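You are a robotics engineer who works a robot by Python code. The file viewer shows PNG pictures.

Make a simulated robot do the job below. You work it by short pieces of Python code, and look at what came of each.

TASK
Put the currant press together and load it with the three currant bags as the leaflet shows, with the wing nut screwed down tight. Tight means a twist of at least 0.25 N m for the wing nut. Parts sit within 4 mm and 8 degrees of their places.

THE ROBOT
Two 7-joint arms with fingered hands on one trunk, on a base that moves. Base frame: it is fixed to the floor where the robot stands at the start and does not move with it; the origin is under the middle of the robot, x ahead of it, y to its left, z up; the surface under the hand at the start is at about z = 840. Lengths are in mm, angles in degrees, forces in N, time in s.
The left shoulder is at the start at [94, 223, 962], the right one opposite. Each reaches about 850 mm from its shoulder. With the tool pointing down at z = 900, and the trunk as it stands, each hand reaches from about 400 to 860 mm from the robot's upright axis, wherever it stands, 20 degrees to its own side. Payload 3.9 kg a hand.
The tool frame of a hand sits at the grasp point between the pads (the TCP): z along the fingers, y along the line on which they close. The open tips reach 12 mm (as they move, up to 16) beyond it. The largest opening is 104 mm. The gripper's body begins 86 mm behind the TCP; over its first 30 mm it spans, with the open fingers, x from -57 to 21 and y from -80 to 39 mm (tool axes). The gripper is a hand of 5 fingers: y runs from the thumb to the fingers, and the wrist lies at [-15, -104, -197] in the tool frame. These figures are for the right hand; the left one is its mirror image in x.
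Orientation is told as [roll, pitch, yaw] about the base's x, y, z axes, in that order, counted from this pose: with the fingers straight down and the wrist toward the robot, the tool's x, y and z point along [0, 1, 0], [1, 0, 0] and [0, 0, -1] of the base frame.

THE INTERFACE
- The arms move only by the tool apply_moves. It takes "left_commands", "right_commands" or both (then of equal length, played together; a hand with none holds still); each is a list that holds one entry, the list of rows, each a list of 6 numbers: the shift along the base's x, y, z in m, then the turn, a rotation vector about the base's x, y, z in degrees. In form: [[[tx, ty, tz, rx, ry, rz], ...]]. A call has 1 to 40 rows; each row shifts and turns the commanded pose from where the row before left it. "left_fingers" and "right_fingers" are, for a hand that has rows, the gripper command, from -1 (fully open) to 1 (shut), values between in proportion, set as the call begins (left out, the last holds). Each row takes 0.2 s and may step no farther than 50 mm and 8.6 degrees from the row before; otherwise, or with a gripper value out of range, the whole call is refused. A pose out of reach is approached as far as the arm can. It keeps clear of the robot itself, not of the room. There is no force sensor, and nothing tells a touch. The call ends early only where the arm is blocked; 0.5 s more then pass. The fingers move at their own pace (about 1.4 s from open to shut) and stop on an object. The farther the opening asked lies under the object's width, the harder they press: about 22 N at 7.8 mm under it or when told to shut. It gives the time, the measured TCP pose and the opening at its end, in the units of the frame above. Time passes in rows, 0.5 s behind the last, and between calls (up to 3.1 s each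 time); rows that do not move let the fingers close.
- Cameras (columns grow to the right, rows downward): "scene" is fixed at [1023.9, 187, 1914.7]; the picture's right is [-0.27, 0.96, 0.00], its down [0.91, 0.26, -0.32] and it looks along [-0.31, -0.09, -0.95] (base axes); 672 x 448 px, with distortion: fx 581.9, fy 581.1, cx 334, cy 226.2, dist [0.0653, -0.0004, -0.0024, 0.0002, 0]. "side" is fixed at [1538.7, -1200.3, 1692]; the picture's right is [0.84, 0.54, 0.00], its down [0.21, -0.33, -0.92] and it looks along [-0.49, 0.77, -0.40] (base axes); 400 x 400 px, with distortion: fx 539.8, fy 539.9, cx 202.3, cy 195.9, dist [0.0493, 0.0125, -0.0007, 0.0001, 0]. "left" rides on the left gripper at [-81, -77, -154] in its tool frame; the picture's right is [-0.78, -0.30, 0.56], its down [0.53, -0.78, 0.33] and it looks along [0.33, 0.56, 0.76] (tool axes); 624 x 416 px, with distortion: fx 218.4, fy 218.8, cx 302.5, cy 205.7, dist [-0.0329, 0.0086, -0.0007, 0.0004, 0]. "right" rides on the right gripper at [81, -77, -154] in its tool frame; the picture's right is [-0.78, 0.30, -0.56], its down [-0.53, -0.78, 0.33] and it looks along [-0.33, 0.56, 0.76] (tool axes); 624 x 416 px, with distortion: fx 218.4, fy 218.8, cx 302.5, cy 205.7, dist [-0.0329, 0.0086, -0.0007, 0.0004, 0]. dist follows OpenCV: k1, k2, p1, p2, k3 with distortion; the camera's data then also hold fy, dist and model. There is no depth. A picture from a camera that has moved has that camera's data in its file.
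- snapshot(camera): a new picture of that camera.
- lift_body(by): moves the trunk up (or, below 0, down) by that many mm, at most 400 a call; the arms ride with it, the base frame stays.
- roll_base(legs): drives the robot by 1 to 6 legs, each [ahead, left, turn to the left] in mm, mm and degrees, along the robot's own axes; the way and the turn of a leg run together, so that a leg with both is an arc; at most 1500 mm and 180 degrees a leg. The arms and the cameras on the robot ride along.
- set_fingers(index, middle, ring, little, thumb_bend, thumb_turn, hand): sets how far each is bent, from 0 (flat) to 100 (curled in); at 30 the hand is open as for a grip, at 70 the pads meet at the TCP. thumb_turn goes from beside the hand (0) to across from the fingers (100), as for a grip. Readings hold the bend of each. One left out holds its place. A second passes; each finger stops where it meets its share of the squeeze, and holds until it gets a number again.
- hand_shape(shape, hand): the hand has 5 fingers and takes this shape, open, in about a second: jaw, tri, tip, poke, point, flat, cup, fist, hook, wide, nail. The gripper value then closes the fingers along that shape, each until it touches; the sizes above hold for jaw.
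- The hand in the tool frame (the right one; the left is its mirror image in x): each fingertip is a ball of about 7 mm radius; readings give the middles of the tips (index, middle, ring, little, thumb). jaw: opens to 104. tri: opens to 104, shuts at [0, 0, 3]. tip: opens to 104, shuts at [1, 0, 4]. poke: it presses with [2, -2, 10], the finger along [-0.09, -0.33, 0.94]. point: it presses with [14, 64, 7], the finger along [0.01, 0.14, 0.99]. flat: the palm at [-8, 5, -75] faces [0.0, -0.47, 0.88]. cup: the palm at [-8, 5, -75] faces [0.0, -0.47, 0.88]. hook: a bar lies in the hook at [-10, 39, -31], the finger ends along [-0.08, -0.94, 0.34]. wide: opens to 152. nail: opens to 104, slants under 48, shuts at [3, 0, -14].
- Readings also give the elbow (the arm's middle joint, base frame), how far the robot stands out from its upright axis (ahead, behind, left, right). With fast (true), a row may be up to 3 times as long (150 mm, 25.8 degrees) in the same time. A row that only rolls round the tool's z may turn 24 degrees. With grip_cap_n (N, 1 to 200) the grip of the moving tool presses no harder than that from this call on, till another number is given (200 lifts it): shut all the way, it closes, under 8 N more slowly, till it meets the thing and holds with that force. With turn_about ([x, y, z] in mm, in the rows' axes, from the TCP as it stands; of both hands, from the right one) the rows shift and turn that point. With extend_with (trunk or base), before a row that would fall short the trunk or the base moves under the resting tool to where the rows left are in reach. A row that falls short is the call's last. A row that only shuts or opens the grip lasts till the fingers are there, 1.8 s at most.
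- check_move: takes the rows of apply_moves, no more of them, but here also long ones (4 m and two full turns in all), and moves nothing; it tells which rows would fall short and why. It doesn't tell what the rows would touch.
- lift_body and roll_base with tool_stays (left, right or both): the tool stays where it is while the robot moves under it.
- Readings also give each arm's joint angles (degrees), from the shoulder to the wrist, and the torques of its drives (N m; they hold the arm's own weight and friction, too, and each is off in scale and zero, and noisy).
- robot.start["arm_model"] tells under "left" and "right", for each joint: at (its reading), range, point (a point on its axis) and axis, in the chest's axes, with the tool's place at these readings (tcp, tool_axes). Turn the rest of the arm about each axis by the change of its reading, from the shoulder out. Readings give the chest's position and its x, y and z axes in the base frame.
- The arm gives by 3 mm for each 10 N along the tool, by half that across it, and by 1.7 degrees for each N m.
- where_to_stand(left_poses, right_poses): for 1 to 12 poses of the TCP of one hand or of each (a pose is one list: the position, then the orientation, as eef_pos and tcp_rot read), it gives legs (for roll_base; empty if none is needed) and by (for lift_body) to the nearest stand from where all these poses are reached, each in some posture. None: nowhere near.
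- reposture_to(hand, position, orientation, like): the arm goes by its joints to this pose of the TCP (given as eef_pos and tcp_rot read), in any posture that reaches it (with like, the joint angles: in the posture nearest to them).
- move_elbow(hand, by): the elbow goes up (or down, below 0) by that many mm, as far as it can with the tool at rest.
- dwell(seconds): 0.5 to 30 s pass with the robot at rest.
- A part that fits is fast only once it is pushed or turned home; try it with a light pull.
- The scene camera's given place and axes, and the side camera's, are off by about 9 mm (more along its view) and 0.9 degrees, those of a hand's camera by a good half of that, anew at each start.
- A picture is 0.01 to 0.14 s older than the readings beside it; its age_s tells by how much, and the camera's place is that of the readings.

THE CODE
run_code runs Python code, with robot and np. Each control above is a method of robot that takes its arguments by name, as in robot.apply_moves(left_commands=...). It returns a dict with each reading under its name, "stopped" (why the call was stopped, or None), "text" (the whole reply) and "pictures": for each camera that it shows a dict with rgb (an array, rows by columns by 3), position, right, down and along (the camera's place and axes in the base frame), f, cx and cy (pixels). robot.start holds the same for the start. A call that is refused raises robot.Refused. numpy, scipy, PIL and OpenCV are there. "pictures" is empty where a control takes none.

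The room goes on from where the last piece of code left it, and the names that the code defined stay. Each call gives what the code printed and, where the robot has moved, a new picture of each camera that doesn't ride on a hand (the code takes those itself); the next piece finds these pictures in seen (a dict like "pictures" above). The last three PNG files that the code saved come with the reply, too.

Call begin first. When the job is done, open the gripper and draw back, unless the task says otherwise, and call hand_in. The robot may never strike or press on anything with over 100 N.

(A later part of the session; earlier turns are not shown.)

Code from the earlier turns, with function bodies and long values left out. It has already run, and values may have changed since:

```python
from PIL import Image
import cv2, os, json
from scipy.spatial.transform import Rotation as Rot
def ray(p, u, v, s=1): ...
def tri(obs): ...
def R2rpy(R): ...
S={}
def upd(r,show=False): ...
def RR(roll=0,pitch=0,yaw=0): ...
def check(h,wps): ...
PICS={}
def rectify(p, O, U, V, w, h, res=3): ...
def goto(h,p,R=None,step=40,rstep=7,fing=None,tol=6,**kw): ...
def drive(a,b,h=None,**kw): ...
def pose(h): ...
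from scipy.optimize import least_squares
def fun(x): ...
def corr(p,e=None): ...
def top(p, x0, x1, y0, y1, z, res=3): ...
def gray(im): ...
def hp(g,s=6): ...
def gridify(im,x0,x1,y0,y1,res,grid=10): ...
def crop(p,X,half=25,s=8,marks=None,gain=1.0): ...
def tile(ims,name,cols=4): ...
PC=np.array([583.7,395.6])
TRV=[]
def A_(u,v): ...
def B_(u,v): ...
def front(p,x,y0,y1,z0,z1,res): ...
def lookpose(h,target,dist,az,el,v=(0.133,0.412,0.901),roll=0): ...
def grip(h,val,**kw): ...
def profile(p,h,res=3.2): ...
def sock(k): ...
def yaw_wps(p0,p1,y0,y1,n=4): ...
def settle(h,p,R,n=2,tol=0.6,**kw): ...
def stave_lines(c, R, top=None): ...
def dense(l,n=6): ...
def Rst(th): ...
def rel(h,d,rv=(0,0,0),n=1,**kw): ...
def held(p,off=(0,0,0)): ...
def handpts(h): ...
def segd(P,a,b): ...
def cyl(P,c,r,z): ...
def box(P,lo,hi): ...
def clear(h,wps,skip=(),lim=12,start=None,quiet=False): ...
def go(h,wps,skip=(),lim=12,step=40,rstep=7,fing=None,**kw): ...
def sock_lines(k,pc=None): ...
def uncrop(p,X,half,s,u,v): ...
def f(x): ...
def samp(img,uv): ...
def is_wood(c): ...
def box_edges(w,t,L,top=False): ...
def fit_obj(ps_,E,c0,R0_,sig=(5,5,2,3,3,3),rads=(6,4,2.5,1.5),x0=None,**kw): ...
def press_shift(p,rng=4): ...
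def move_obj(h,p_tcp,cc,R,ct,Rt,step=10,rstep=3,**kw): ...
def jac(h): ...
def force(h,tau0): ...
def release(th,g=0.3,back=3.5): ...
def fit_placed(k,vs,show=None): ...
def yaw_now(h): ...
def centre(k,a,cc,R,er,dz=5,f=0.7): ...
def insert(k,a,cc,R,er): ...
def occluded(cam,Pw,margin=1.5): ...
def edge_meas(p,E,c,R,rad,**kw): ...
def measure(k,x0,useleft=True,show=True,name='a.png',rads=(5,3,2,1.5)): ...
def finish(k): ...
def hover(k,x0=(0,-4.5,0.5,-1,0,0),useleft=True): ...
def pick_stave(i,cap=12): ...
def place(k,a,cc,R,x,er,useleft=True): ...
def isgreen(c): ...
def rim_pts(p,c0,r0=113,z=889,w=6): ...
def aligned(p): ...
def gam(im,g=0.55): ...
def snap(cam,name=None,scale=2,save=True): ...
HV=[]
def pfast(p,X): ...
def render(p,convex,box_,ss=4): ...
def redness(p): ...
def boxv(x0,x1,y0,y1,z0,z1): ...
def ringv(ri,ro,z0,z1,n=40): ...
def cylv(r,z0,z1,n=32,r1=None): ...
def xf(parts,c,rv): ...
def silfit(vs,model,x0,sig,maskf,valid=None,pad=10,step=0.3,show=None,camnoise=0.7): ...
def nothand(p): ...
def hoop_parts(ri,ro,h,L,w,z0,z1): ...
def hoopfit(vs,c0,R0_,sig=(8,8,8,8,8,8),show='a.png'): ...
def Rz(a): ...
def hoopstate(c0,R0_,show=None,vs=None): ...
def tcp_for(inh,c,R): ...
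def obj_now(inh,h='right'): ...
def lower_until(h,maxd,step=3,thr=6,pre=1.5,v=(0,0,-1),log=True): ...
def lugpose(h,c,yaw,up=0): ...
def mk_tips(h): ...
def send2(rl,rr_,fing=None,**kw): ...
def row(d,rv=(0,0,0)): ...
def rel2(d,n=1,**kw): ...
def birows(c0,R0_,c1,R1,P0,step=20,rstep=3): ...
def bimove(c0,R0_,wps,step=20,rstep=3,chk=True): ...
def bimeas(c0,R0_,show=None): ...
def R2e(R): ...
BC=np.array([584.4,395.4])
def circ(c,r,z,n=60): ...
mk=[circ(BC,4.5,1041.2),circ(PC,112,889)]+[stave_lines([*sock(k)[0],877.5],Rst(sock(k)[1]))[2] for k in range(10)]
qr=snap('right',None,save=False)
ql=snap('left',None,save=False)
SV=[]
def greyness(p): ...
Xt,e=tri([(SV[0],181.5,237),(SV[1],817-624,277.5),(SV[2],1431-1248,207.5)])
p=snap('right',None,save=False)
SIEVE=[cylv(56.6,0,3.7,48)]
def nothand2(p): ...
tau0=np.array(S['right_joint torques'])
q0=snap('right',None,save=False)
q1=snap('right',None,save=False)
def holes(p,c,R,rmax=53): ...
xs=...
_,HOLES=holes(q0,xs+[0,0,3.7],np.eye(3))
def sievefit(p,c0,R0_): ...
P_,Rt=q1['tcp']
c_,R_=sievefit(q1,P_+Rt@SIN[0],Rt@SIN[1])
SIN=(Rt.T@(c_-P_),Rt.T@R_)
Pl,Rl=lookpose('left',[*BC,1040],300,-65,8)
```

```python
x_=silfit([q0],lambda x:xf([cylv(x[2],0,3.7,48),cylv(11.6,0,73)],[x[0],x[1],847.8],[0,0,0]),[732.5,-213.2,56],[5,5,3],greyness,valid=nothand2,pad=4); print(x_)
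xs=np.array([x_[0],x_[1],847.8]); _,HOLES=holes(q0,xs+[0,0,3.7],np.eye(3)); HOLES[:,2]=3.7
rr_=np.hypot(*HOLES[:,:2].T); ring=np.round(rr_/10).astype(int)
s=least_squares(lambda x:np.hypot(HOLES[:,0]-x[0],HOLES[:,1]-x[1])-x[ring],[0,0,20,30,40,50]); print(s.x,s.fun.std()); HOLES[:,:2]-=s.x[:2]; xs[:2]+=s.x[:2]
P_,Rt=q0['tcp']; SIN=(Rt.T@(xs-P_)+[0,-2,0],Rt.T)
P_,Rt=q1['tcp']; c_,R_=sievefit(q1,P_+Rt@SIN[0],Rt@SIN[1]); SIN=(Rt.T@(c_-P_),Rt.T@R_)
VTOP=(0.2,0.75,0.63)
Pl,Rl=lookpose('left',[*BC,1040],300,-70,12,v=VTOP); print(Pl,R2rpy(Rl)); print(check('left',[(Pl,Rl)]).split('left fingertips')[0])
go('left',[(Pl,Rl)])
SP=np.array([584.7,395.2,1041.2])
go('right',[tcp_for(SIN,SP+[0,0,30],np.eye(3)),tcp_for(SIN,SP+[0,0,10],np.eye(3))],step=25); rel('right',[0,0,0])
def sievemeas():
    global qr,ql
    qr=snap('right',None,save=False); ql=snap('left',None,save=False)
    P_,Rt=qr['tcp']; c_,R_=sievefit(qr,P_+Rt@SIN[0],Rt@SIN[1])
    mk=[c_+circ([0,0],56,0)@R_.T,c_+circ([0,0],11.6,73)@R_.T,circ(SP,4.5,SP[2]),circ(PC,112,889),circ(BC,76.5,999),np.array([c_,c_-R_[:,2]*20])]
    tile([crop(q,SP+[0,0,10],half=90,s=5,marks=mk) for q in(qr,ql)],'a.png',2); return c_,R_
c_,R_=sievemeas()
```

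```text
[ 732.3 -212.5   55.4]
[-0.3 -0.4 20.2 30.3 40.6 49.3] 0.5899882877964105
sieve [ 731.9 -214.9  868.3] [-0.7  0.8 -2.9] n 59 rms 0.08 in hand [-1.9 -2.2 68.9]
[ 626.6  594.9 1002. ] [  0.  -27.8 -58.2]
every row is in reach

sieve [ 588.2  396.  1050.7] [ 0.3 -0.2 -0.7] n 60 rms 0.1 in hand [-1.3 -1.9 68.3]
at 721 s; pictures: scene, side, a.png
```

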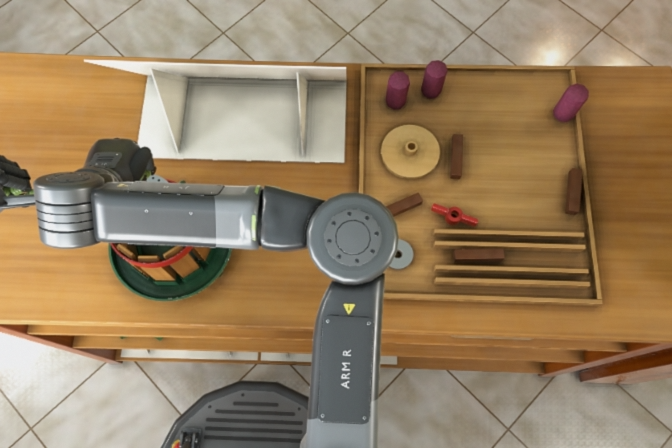

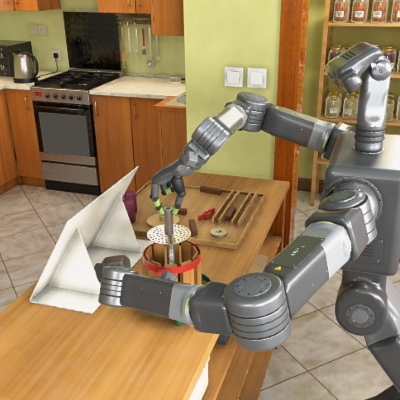

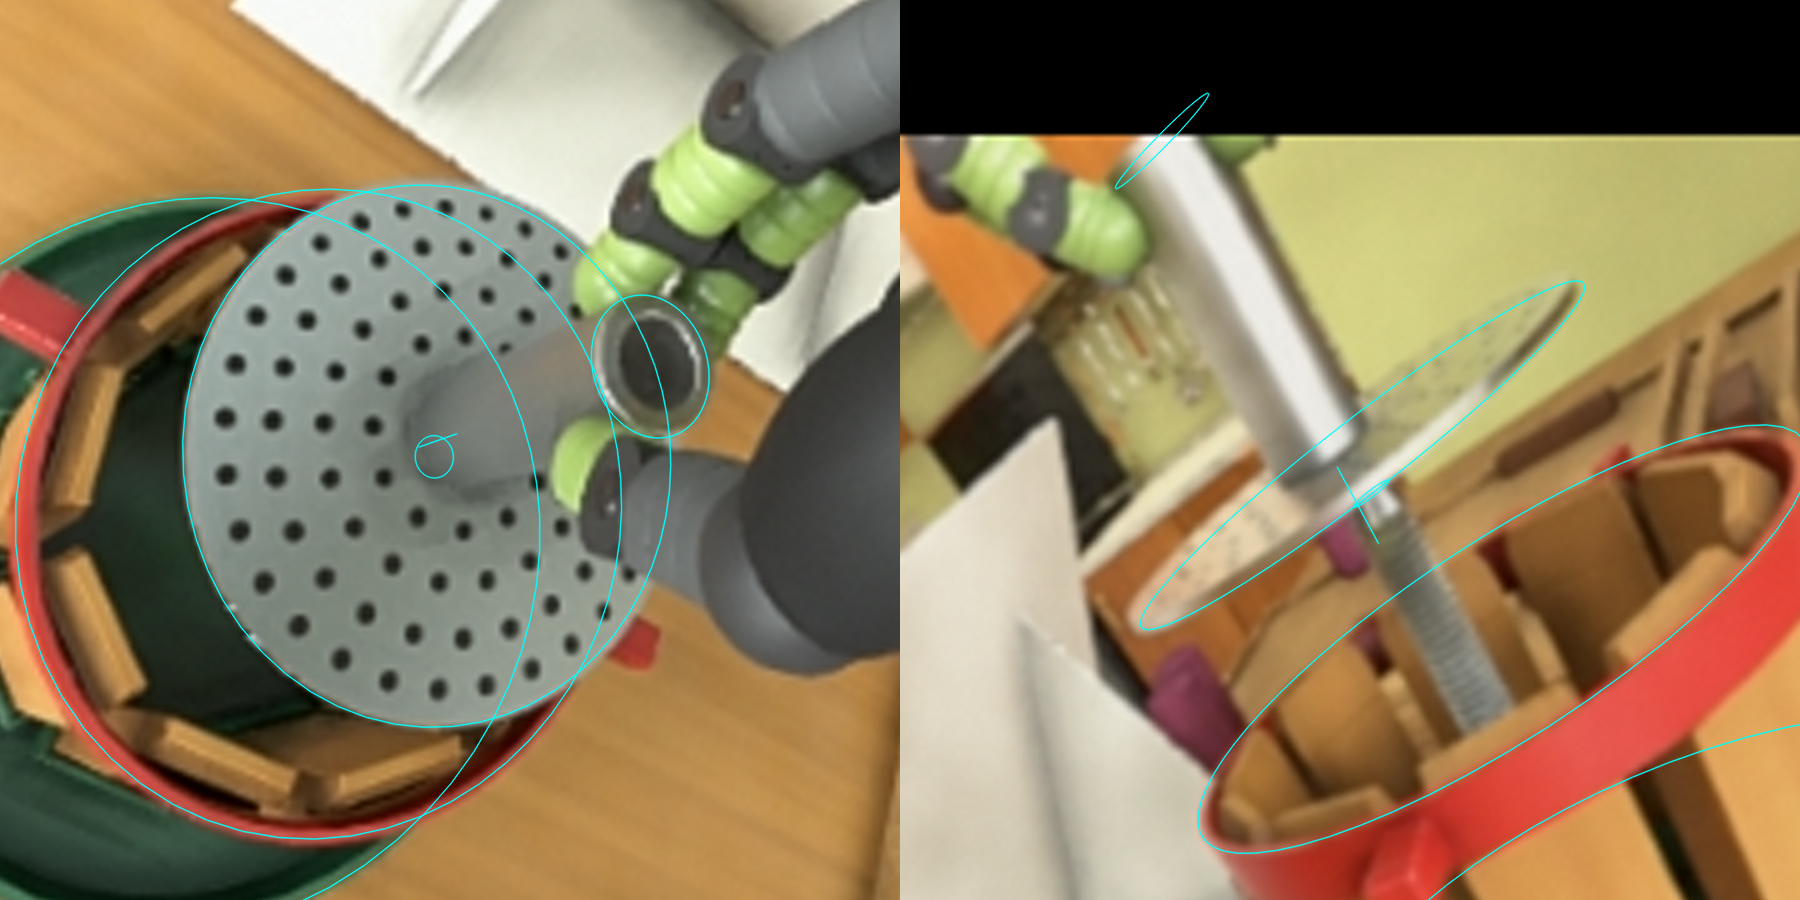

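```python
rel('right',[-4.5,-0.6,-5],[-0.3,0.2,0],n=2); rel('right',[0,0,0])
c_,R_=sievemeas()
```

```text
sieve [ 582.   396.9 1045.6] [1.2 0.8 2. ] n 59 rms 0.05 in hand [ 0.6 -2.7 69. ]
at 722 s; pictures: scene, side, a.png
```

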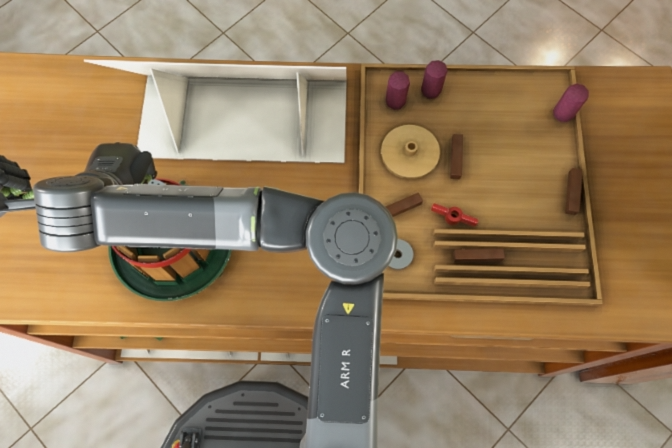

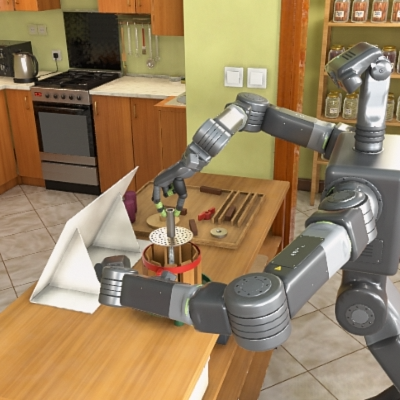

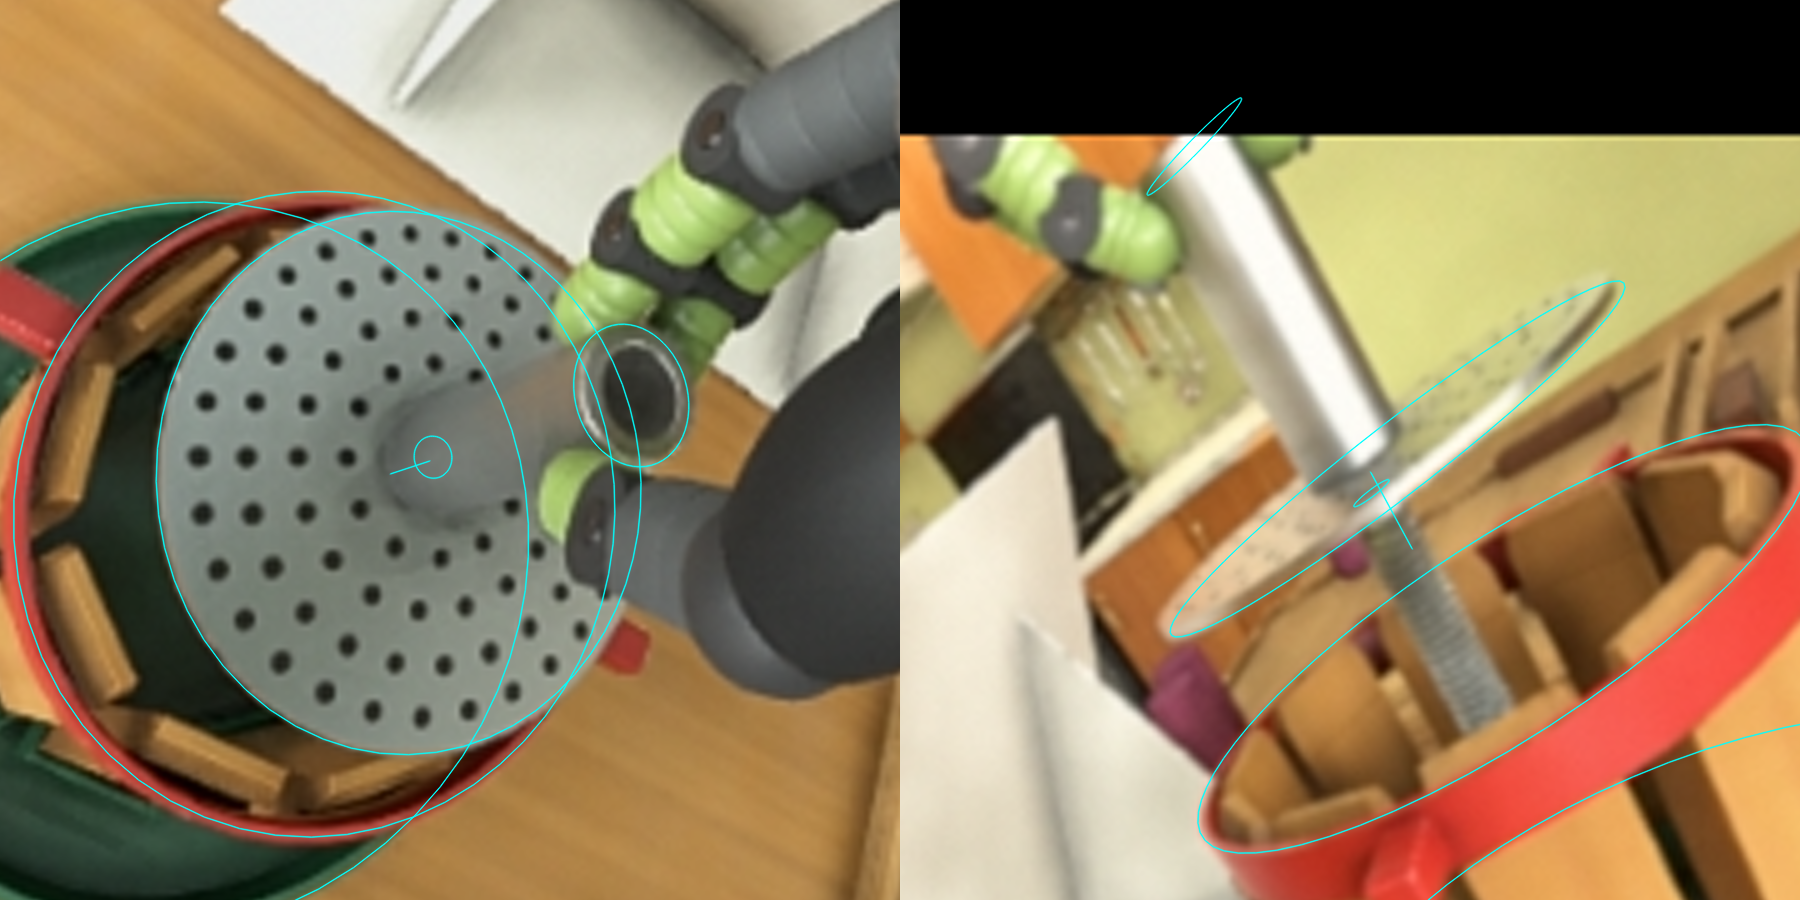

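```python
rel('right',[0.6,-0.4,0],[-1.2,-0.8,0],n=2)
hit,dz=lower_until('right',24,3,5)
c_,R_=sievemeas()
```

```text
[(4.5, 4.0, -0.9), (7.5, 8.4, -1.1), (10.5, 10.6, -0.0), (13.5, 13.3, -0.5), (16.5, 16.7, -0.8), (19.5, 19.5, -1.1), (22.5, 21.6, -0.5), (25.5, 25.1, -1.7)]
sieve [ 582.5  395.8 1020.1] [-0.5  0.5 -0.6] n 60 rms 0.15 in hand [ 0.8 -3.4 69. ]
at 728 s; pictures: scene, side, a.png
```

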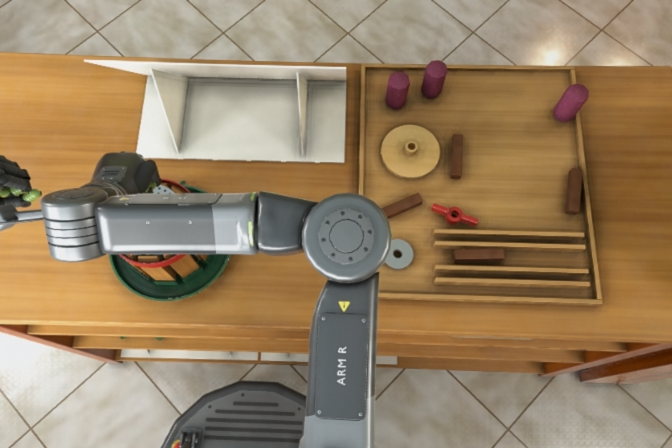

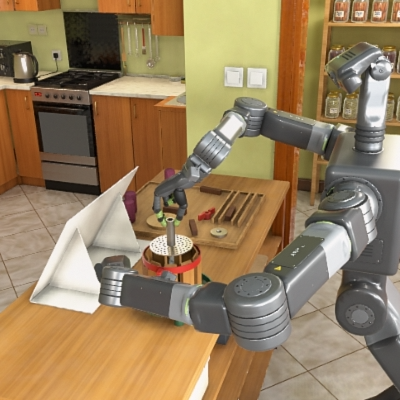

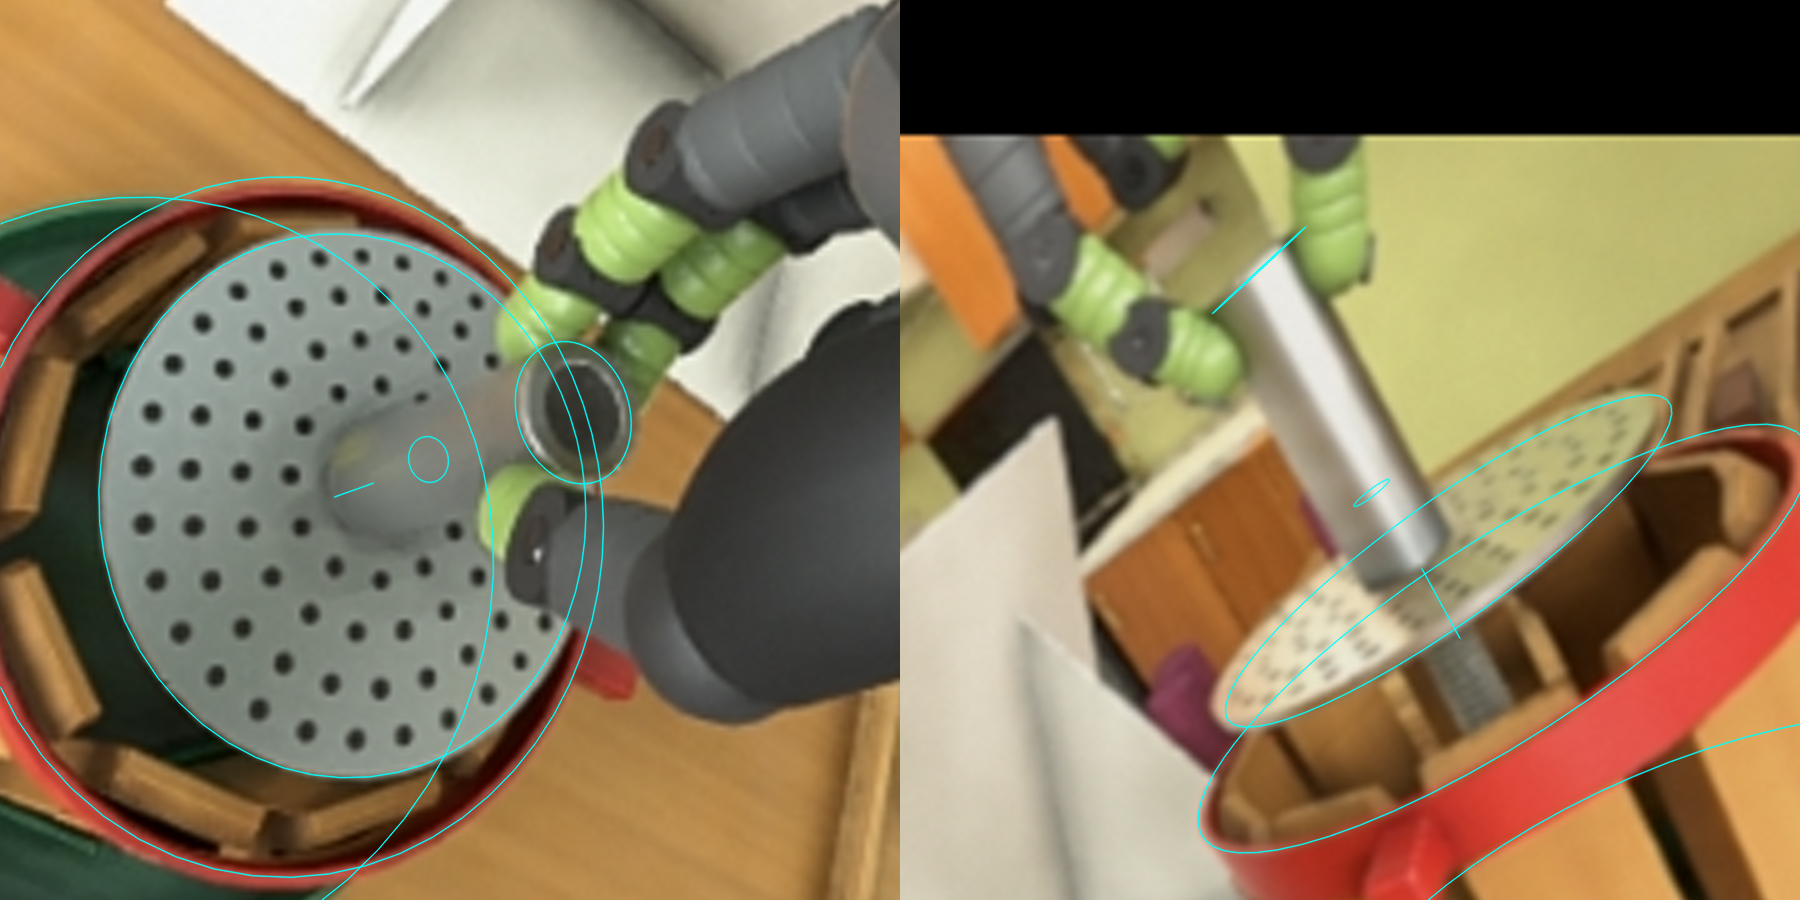

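```python
hit,dz=lower_until('right',104,8,5.5); print(pose('right')[0])
if not hit:
    z=pose('right')[0][2]; hit,dz=lower_until('right',z-968,2.5,4.5); print(pose('right')[0])
qr=snap('right',None,save=False); ql=snap('left',None,save=False)
tile([crop(qr,SP+[0,0,-70],half=110,s=4,gain=1.5),crop(ql,SP+[0,0,0],half=55,s=8)],'a.png',2)
```

```text
[(9.5, 11.6, 0.4), (17.5, 19.8, -1.0), (25.5, 26.8, -0.0), (33.5, 34.3, -0.4), (41.5, 43.8, -0.6), (49.5, 50.7, -0.2), (57.5, 58.2, -0.9), (65.5, 65.6, -0.9), (73.5, 73.1, -1.3), (81.5, 82.7, -0.2), (89.5, 90.7, 0.9), (97.5, 98.4, -1.5), (105.5, 107.8, -2.3)]
[585.6 397.1 982.8]
[(4.0, 4.6, -2.0), (6.5, 6.6, -0.9), (9.0, 7.6, -0.8), (11.5, 8.8, -0.8), (14.0, 12.4, -0.1), (16.5, 15.9, -0.4)]
[585.6 395.2 966.6]
at 741 s; pictures: scene, side, a.png
```

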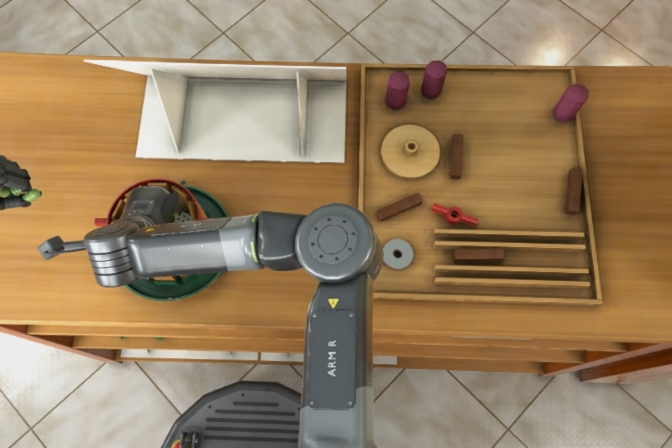

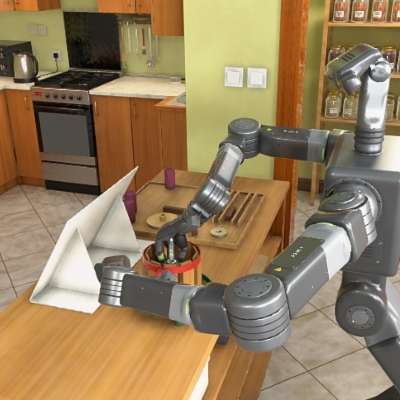

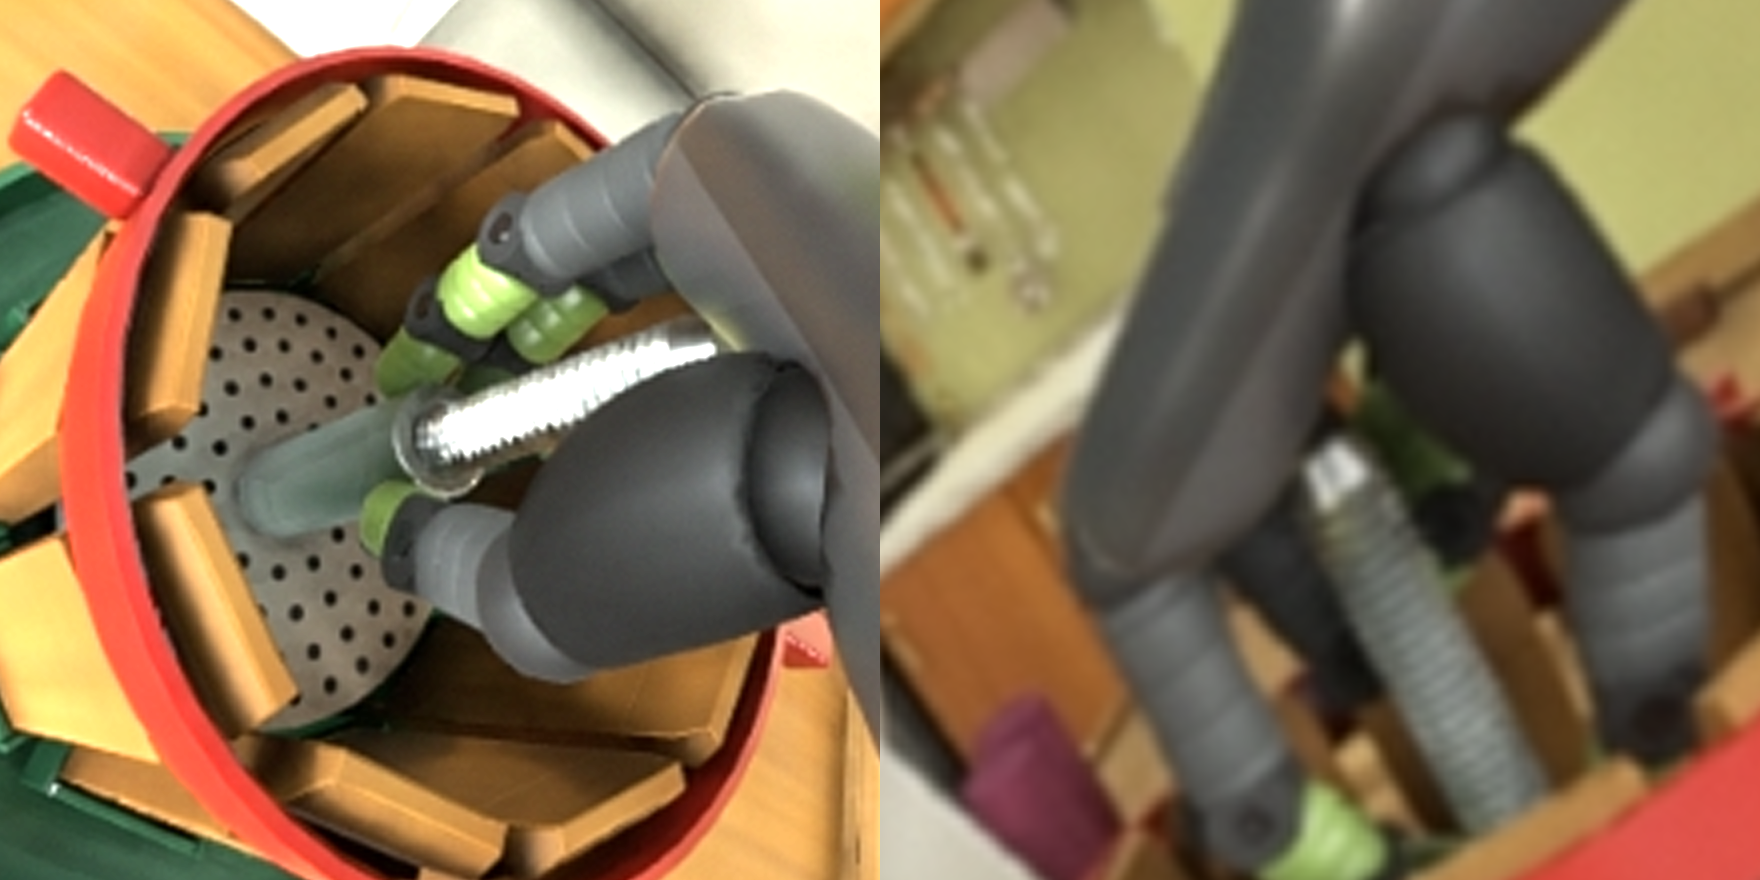

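```python
for cap in(4,2,1):
    rel('right',[0,0,0],n=3,fing=1.0,grip_cap_n=cap); print(cap,S['right_opening'],S['right_fingertips'][0],S['right_fingertips'][4])
    if S['right_opening']<9: break
grip('right',0.45); print(S['right_opening'])
rel('right',[0,0,110],n=8)
go('right',[([650,310,1100],RR(0,0,10))],skip=('spindle',)); rel('right',[0,0,0])
qr=snap('right',None,save=False)
go('right',[([670,400,1100],RR(0,0,60))]); rel('right',[0,0,0]); qr2=snap('right',None,save=False)
for z in(876,878,880,882,884,886,888,892,900):
    G=np.array([hp(gray(top(v,PC[0]-45,PC[0]+45,PC[1]-45,PC[1]+45,z,3))) for v in(qr,qr2)]); print(z,round(float((G[0]*G[1]).mean()*1000),1),end='; ')
uv,o=holes(qr,np.array([*PC,881.5]),np.eye(3)); print(np.sort(np.round(np.hypot(*o[:,:2].T),1))[::3])
tile([crop(q,[*PC,940],half=80,s=5,gain=1.5,marks=[circ(PC,11.6,950.5)]) for q in(qr,qr2)],'a.png',2)
```

```text
4 15.4 [7.7, 12.8, 4.4] [-0.5, -17.8, 2.5]
2 15.4 [8.2, 10.1, 3.5] [-0.2, -15.2, 1.4]
1 13.5 [9.5, 10.1, 2.6] [-0.2, -16.1, 3.1]
28.5
876 29.3; 878 29.5; 880 29.7; 882 29.9; 884 30.1; 886 30.3; 888 30.5; 892 30.9; 900 31.9; [19.1 20.1 20.2 20.4 29.7 29.9 30.1 30.3 30.4 39.6 39.7 39.8 40.  40.1 40.2 40.4 40.5 48.5 48.6 48.7 48.8 48.9 49.  49.2 49.3 49.4 49.4]
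at 752 s; pictures: scene, side, a.png
```

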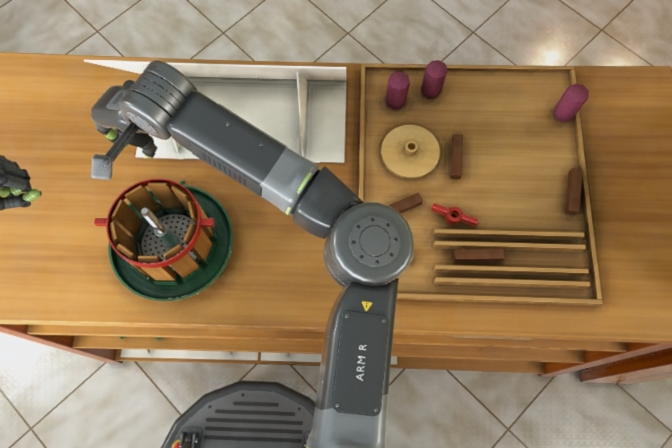

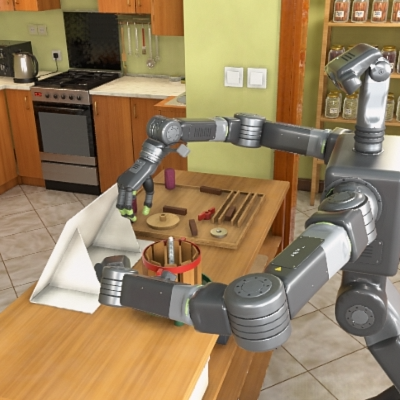

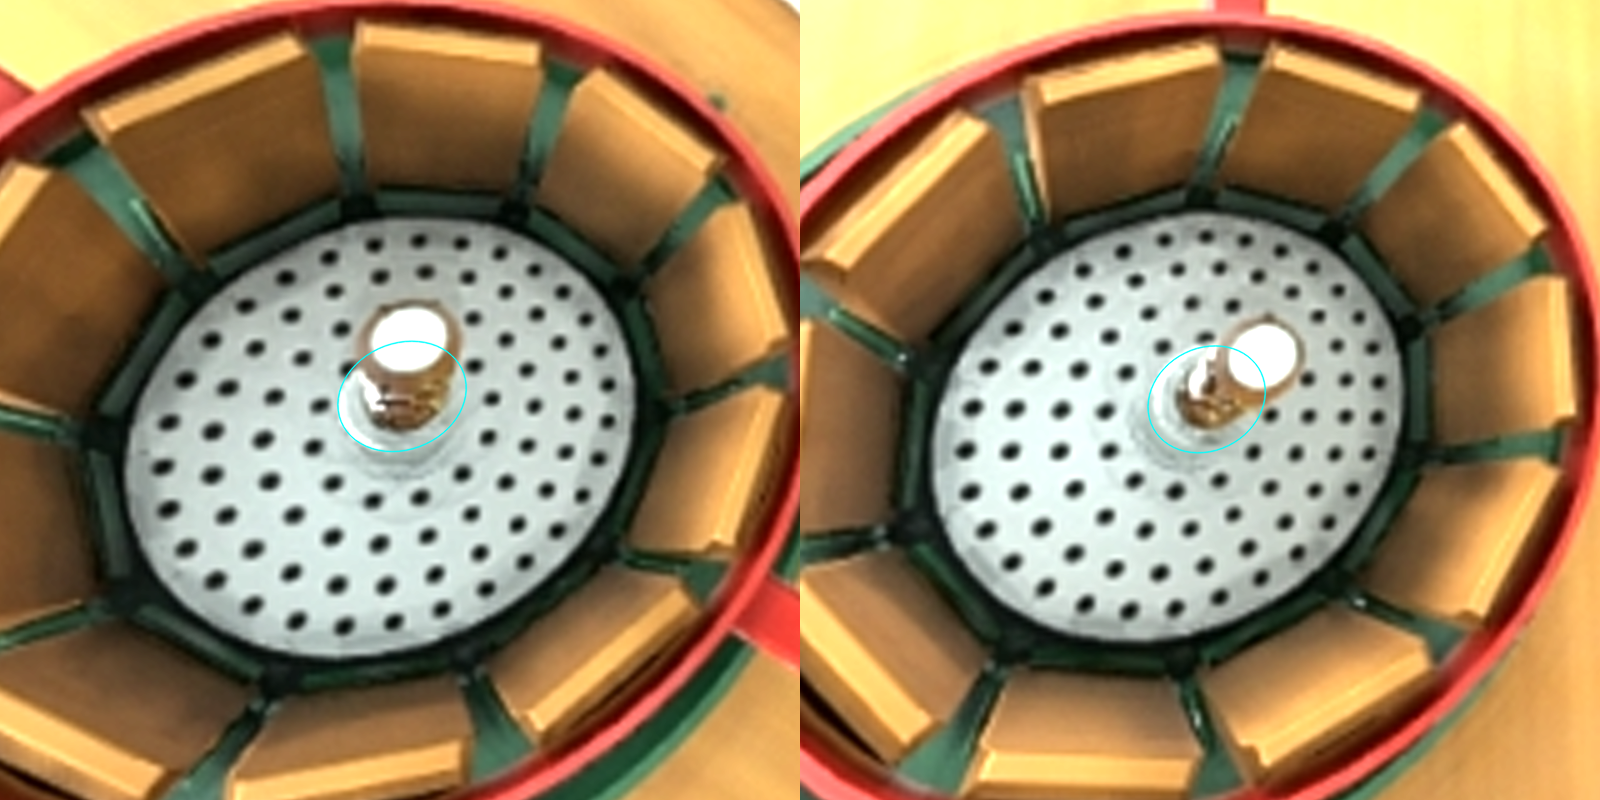

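```python
def purple(p):
    f=p['rgb'].astype(np.float32)+4; return np.clip((f[...,2]/f[...,1]-0.9)/0.4,0,1)*np.clip((f[...,0]/f[...,1]-1.2)/0.3,0,1)
def bagv(r,h,c): return [np.vstack([cylv(r,c,h-c,16),cylv(r-c*0.8,0,h,16)])]
BAGS=[]
for c0,vs in[((912,-15),[HV[2],SV[0],SV[1],TRV[0],TRV[3],TRV[4],TRV[10]]),((943,-88),[HV[0],HV[2],HV[3],HV[4],SV[0],SV[1],TRV[3]]),((893,-355),[HV[3],HV[4],SV[2],TRV[2],TRV[8],TRV[10]])]:
    x=silfit(vs,lambda x:xf(bagv(x[2],x[3],x[4]),[x[0],x[1],848],[0,0,0]),[*c0,21,85,8],[10,10,4,10,3],purple,pad=6,show='b.png' if c0[1]==-88 else None); print(x); BAGS.append(x)
l0_,l1_=corr(PICS['leaf0']),corr(PICS['leaf1'])
Xs=np.array([tri([(l0_,*a,2),(l1_,*b,2)])[0] for a,b in [((486,363),(263,250)),((391,507),(134,402)),((557,249),(370,138)),((548,588),(345,509)),((618,797),(437,757)),((474,738),(240,681))]])
cL=Xs.mean(0); nL=np.linalg.svd(Xs-cL)[2][2]; nL*=np.sign(nL[0]); print(Xs,np.round(nL,3).tolist())
U=np.cross([0,0,1],nL); U/=np.linalg.norm(U); V=np.cross(U,nL); V*=-np.sign(V[2])
p5=corr(PICS['leaf_01']); O5=Xs[0]-U*200+U*12+V*12
im5=np.clip((rectify(p5,O5,U,V,70,72,18)/255.)**0.8*1.4*255,0,255).astype(np.uint8); Image.fromarray(im5).save('a.png')
```

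```text
[913.5 -15.2  16.6  83.6   6.3]
[939.5 -89.1  16.1  84.7   6.6]
[ 892.9 -354.6   17.2   82.8    6.2]
[[ 881.8  297.  1006.2]
 [ 921.   297.2  927.4]
 [ 832.1  295.  1077.3]
 [ 923.6  394.6  928. ]
 [ 968.1  502.4  848.2]
 [ 964.   398.8  852. ]] [0.865, 0.002, 0.502]
at 752 s; pictures: b.png, a.png
```

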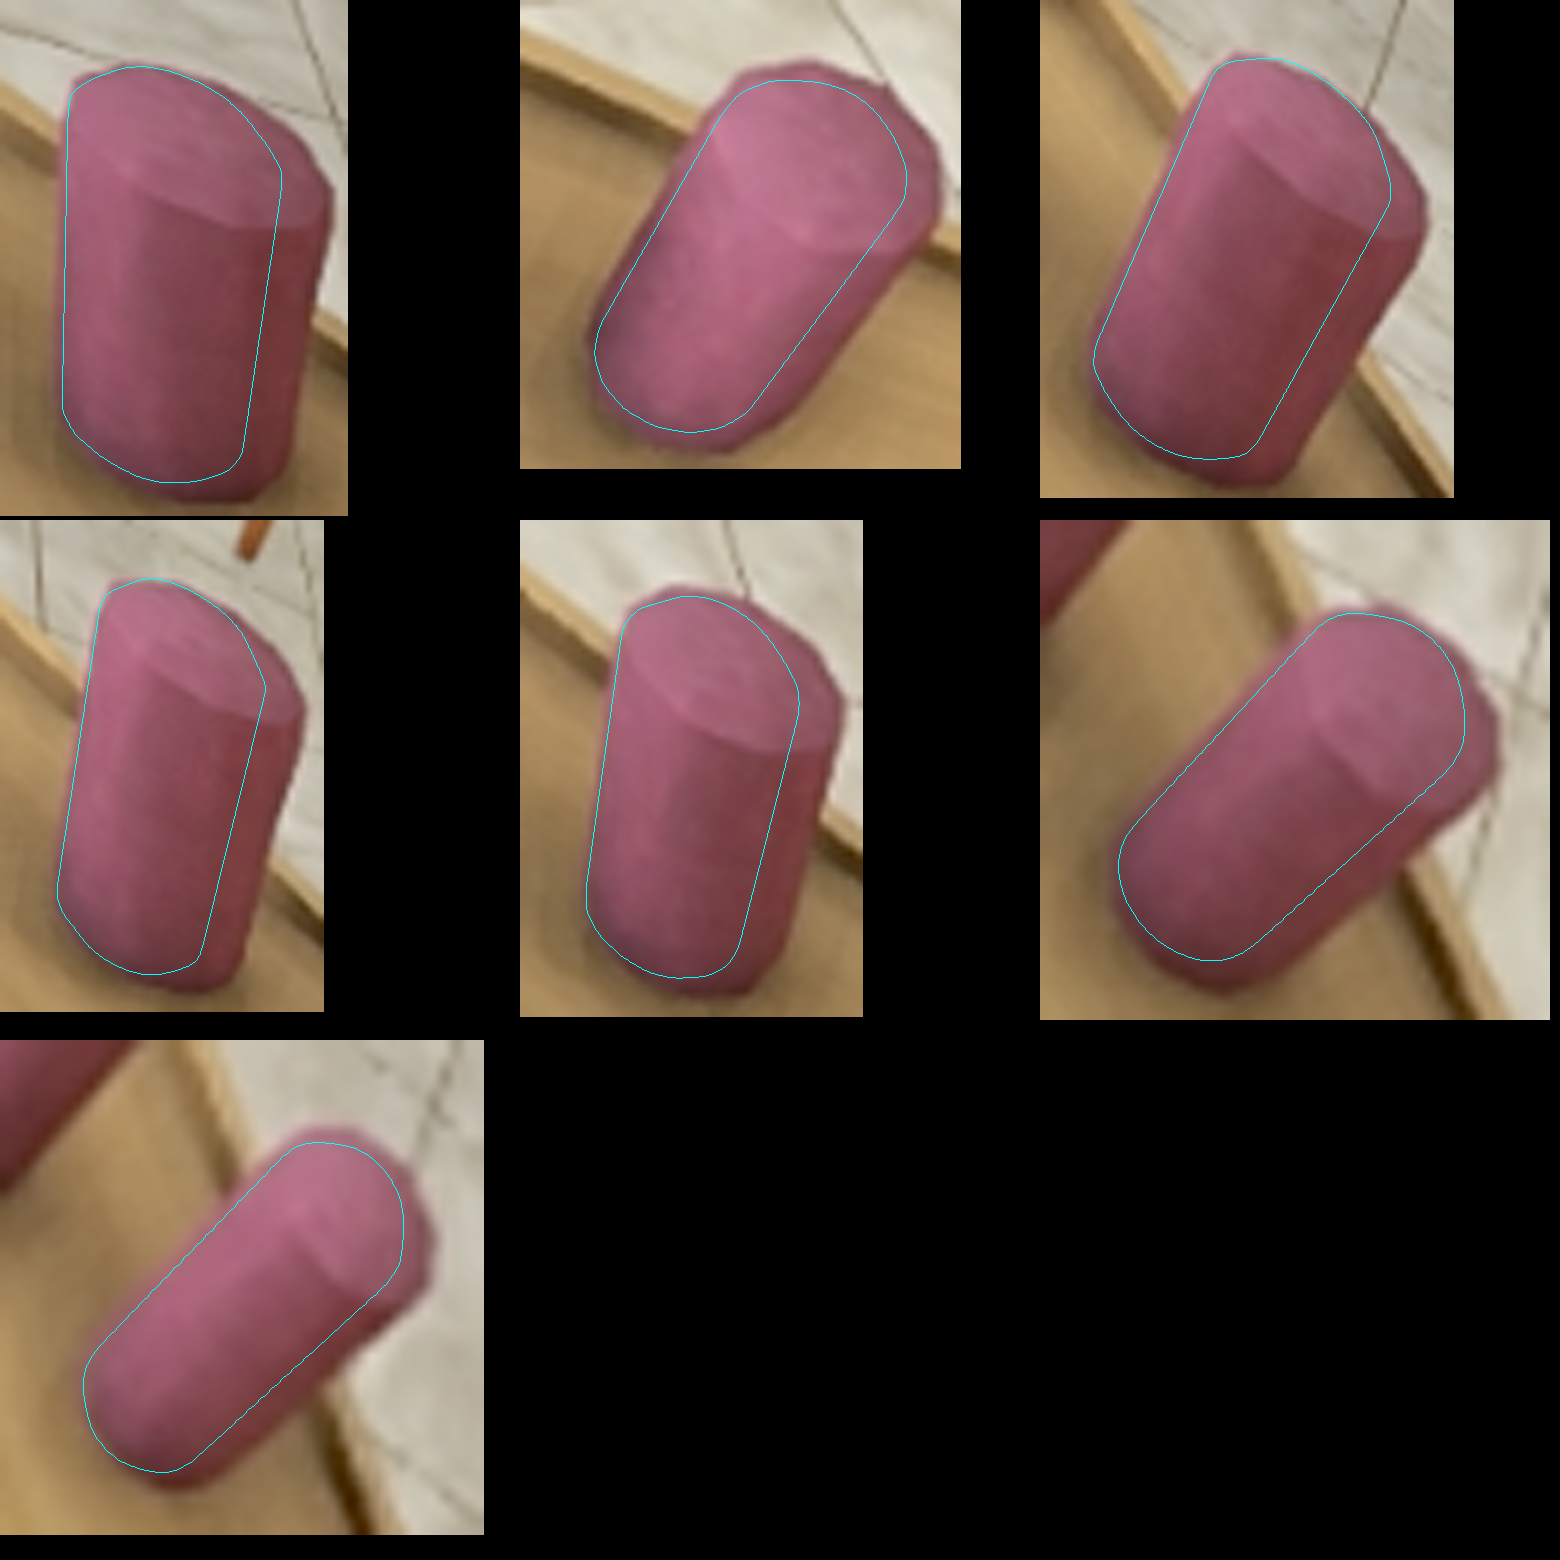

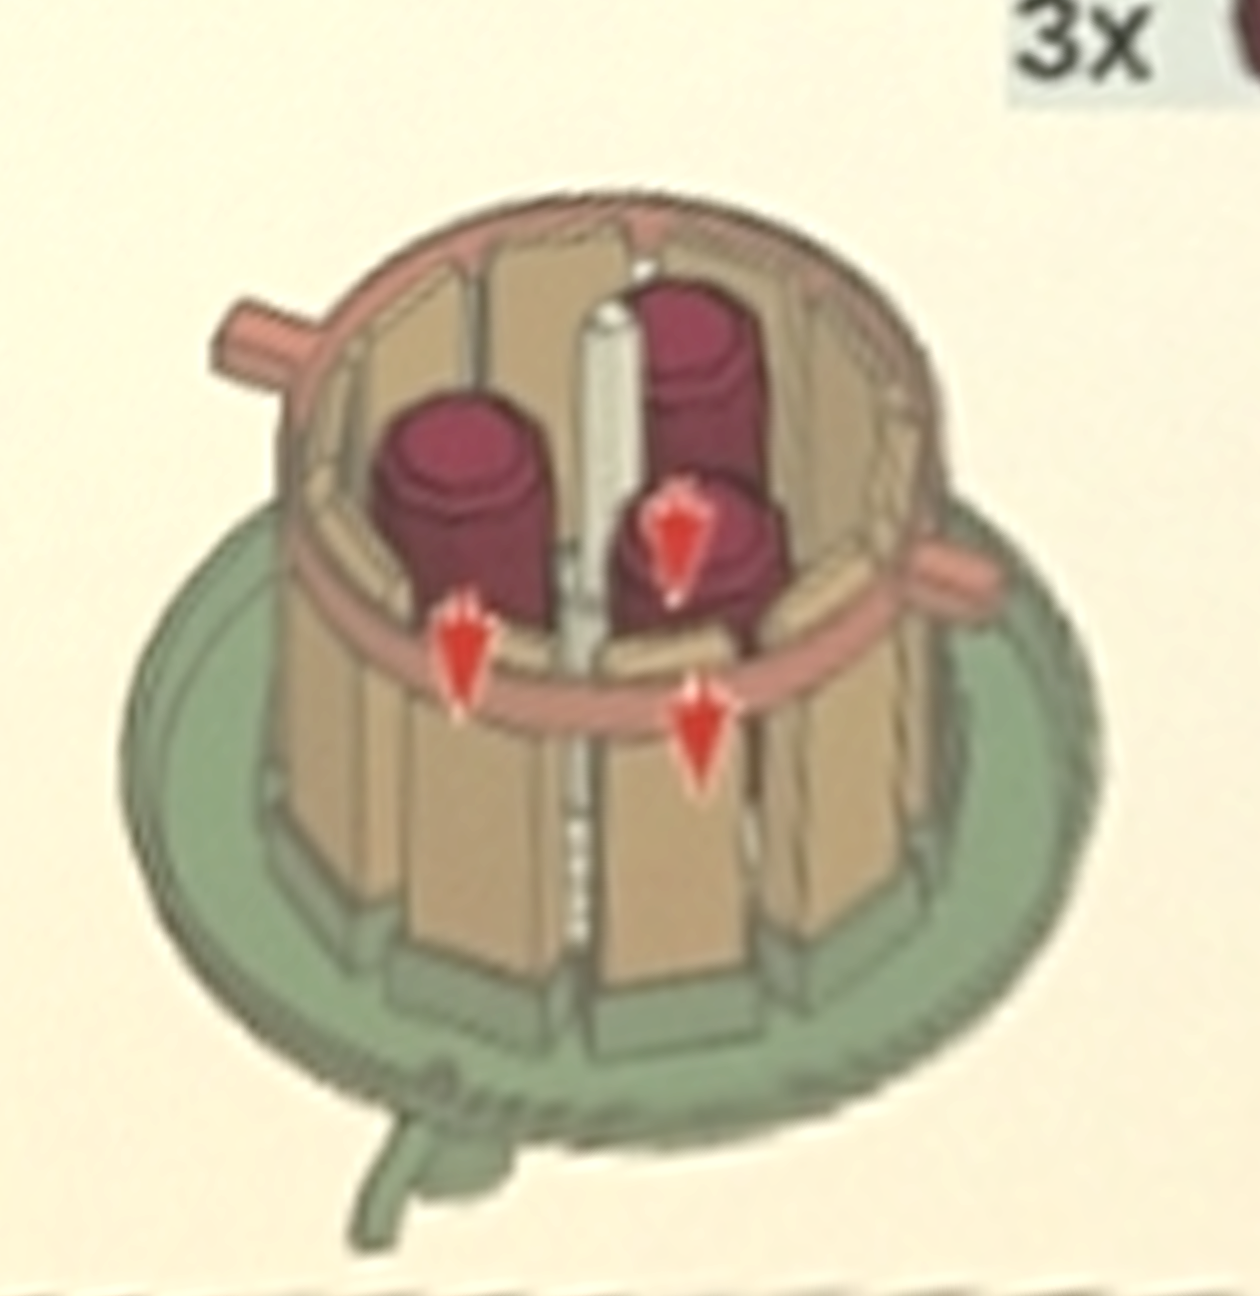

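```python
def purple(p):
    f=p['rgb'].astype(np.float32)+4; return np.clip((f[...,2]/f[...,1]-0.66)/0.25,0,1)*np.clip((f[...,0]/f[...,1]-1.15)/0.4,0,1)
for i,(c0,vs) in enumerate([((912,-15),[HV[2],SV[0],SV[1],TRV[0],TRV[3],TRV[4]]),((943,-88),[HV[0],HV[2],HV[3],HV[4],SV[0],SV[1],TRV[3]]),((893,-355),[HV[3],HV[4],SV[2],TRV[2],TRV[8],TRV[10]])]):
    BAGS[i]=silfit(vs,lambda x:xf(bagv(x[2],x[3],x[4]),[x[0],x[1],848],[0,0,0]),[*c0,20,85,7],[10,10,4,10,3],purple,pad=6); print(BAGS[i])
go('right',[([580,250,1150],RR())],grip_cap_n=10)
go('left',[([600,600,1150],RR(0,-30,-60))])
upd(robot.hand_shape(shape='tip',hand='right'))
Pl,Rl=lookpose('left',[565,250,1190],300,-90,8); print(Pl,R2rpy(Rl)); print(check('left',[(Pl,Rl)]).split('left fingertips')[0])
go('left',[(Pl,Rl)])
def fingers(h='right',**kw):
    r=upd(robot.set_fingers(hand=h,**kw)); print(S[h+'_bend'],S[h+'_fingertips']); return r
ims=[]
for kw in[dict(index=54,middle=0,ring=0,little=0,thumb_bend=54),dict(index=43,thumb_bend=66),dict(index=33,thumb_bend=75)]:
    fingers(**kw); q=snap('left','hand',save=False); ims.append(profile(q,'right',2.8))
tile(ims,'prof.png',3); q=snap('right','own')
```

```text
[914.2 -17.7  20.9  82.9   6.4]
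[941.8 -91.4  21.   82.6   6.6]
[ 894.6 -356.5   20.8   80.8    4.1]
[ 668.3  388.3 1213.5] [  0.  -57.4 -82.3]
every row is in reach

[40.0, 84.0, 88.0, 89.0, 47.0, 98.0] [[7.3, 43.3, 6.2], [-9.8, -0.1, -31.7], [-27.7, -6.5, -44.1], [-38.9, -7.6, -50.4], [3.8, -33.4, 2.7]]
[41.0, 74.0, 79.0, 80.0, 66.0, 98.0] [[5.9, 44.9, 5.3], [-10.2, 14.6, -17.0], [-26.8, 5.0, -28.5], [-39.8, 0.9, -37.4], [4.9, -13.0, 3.1]]
[35.0, 54.0, 70.0, 72.0, 77.0, 99.0] [[5.7, 51.7, 4.9], [-9.6, 34.8, -7.9], [-28.4, 20.9, -16.3], [-44.2, 14.7, -28.5], [8.0, 1.7, 0.6]]
at 762 s; pictures: scene, side, prof.png, own.png
```

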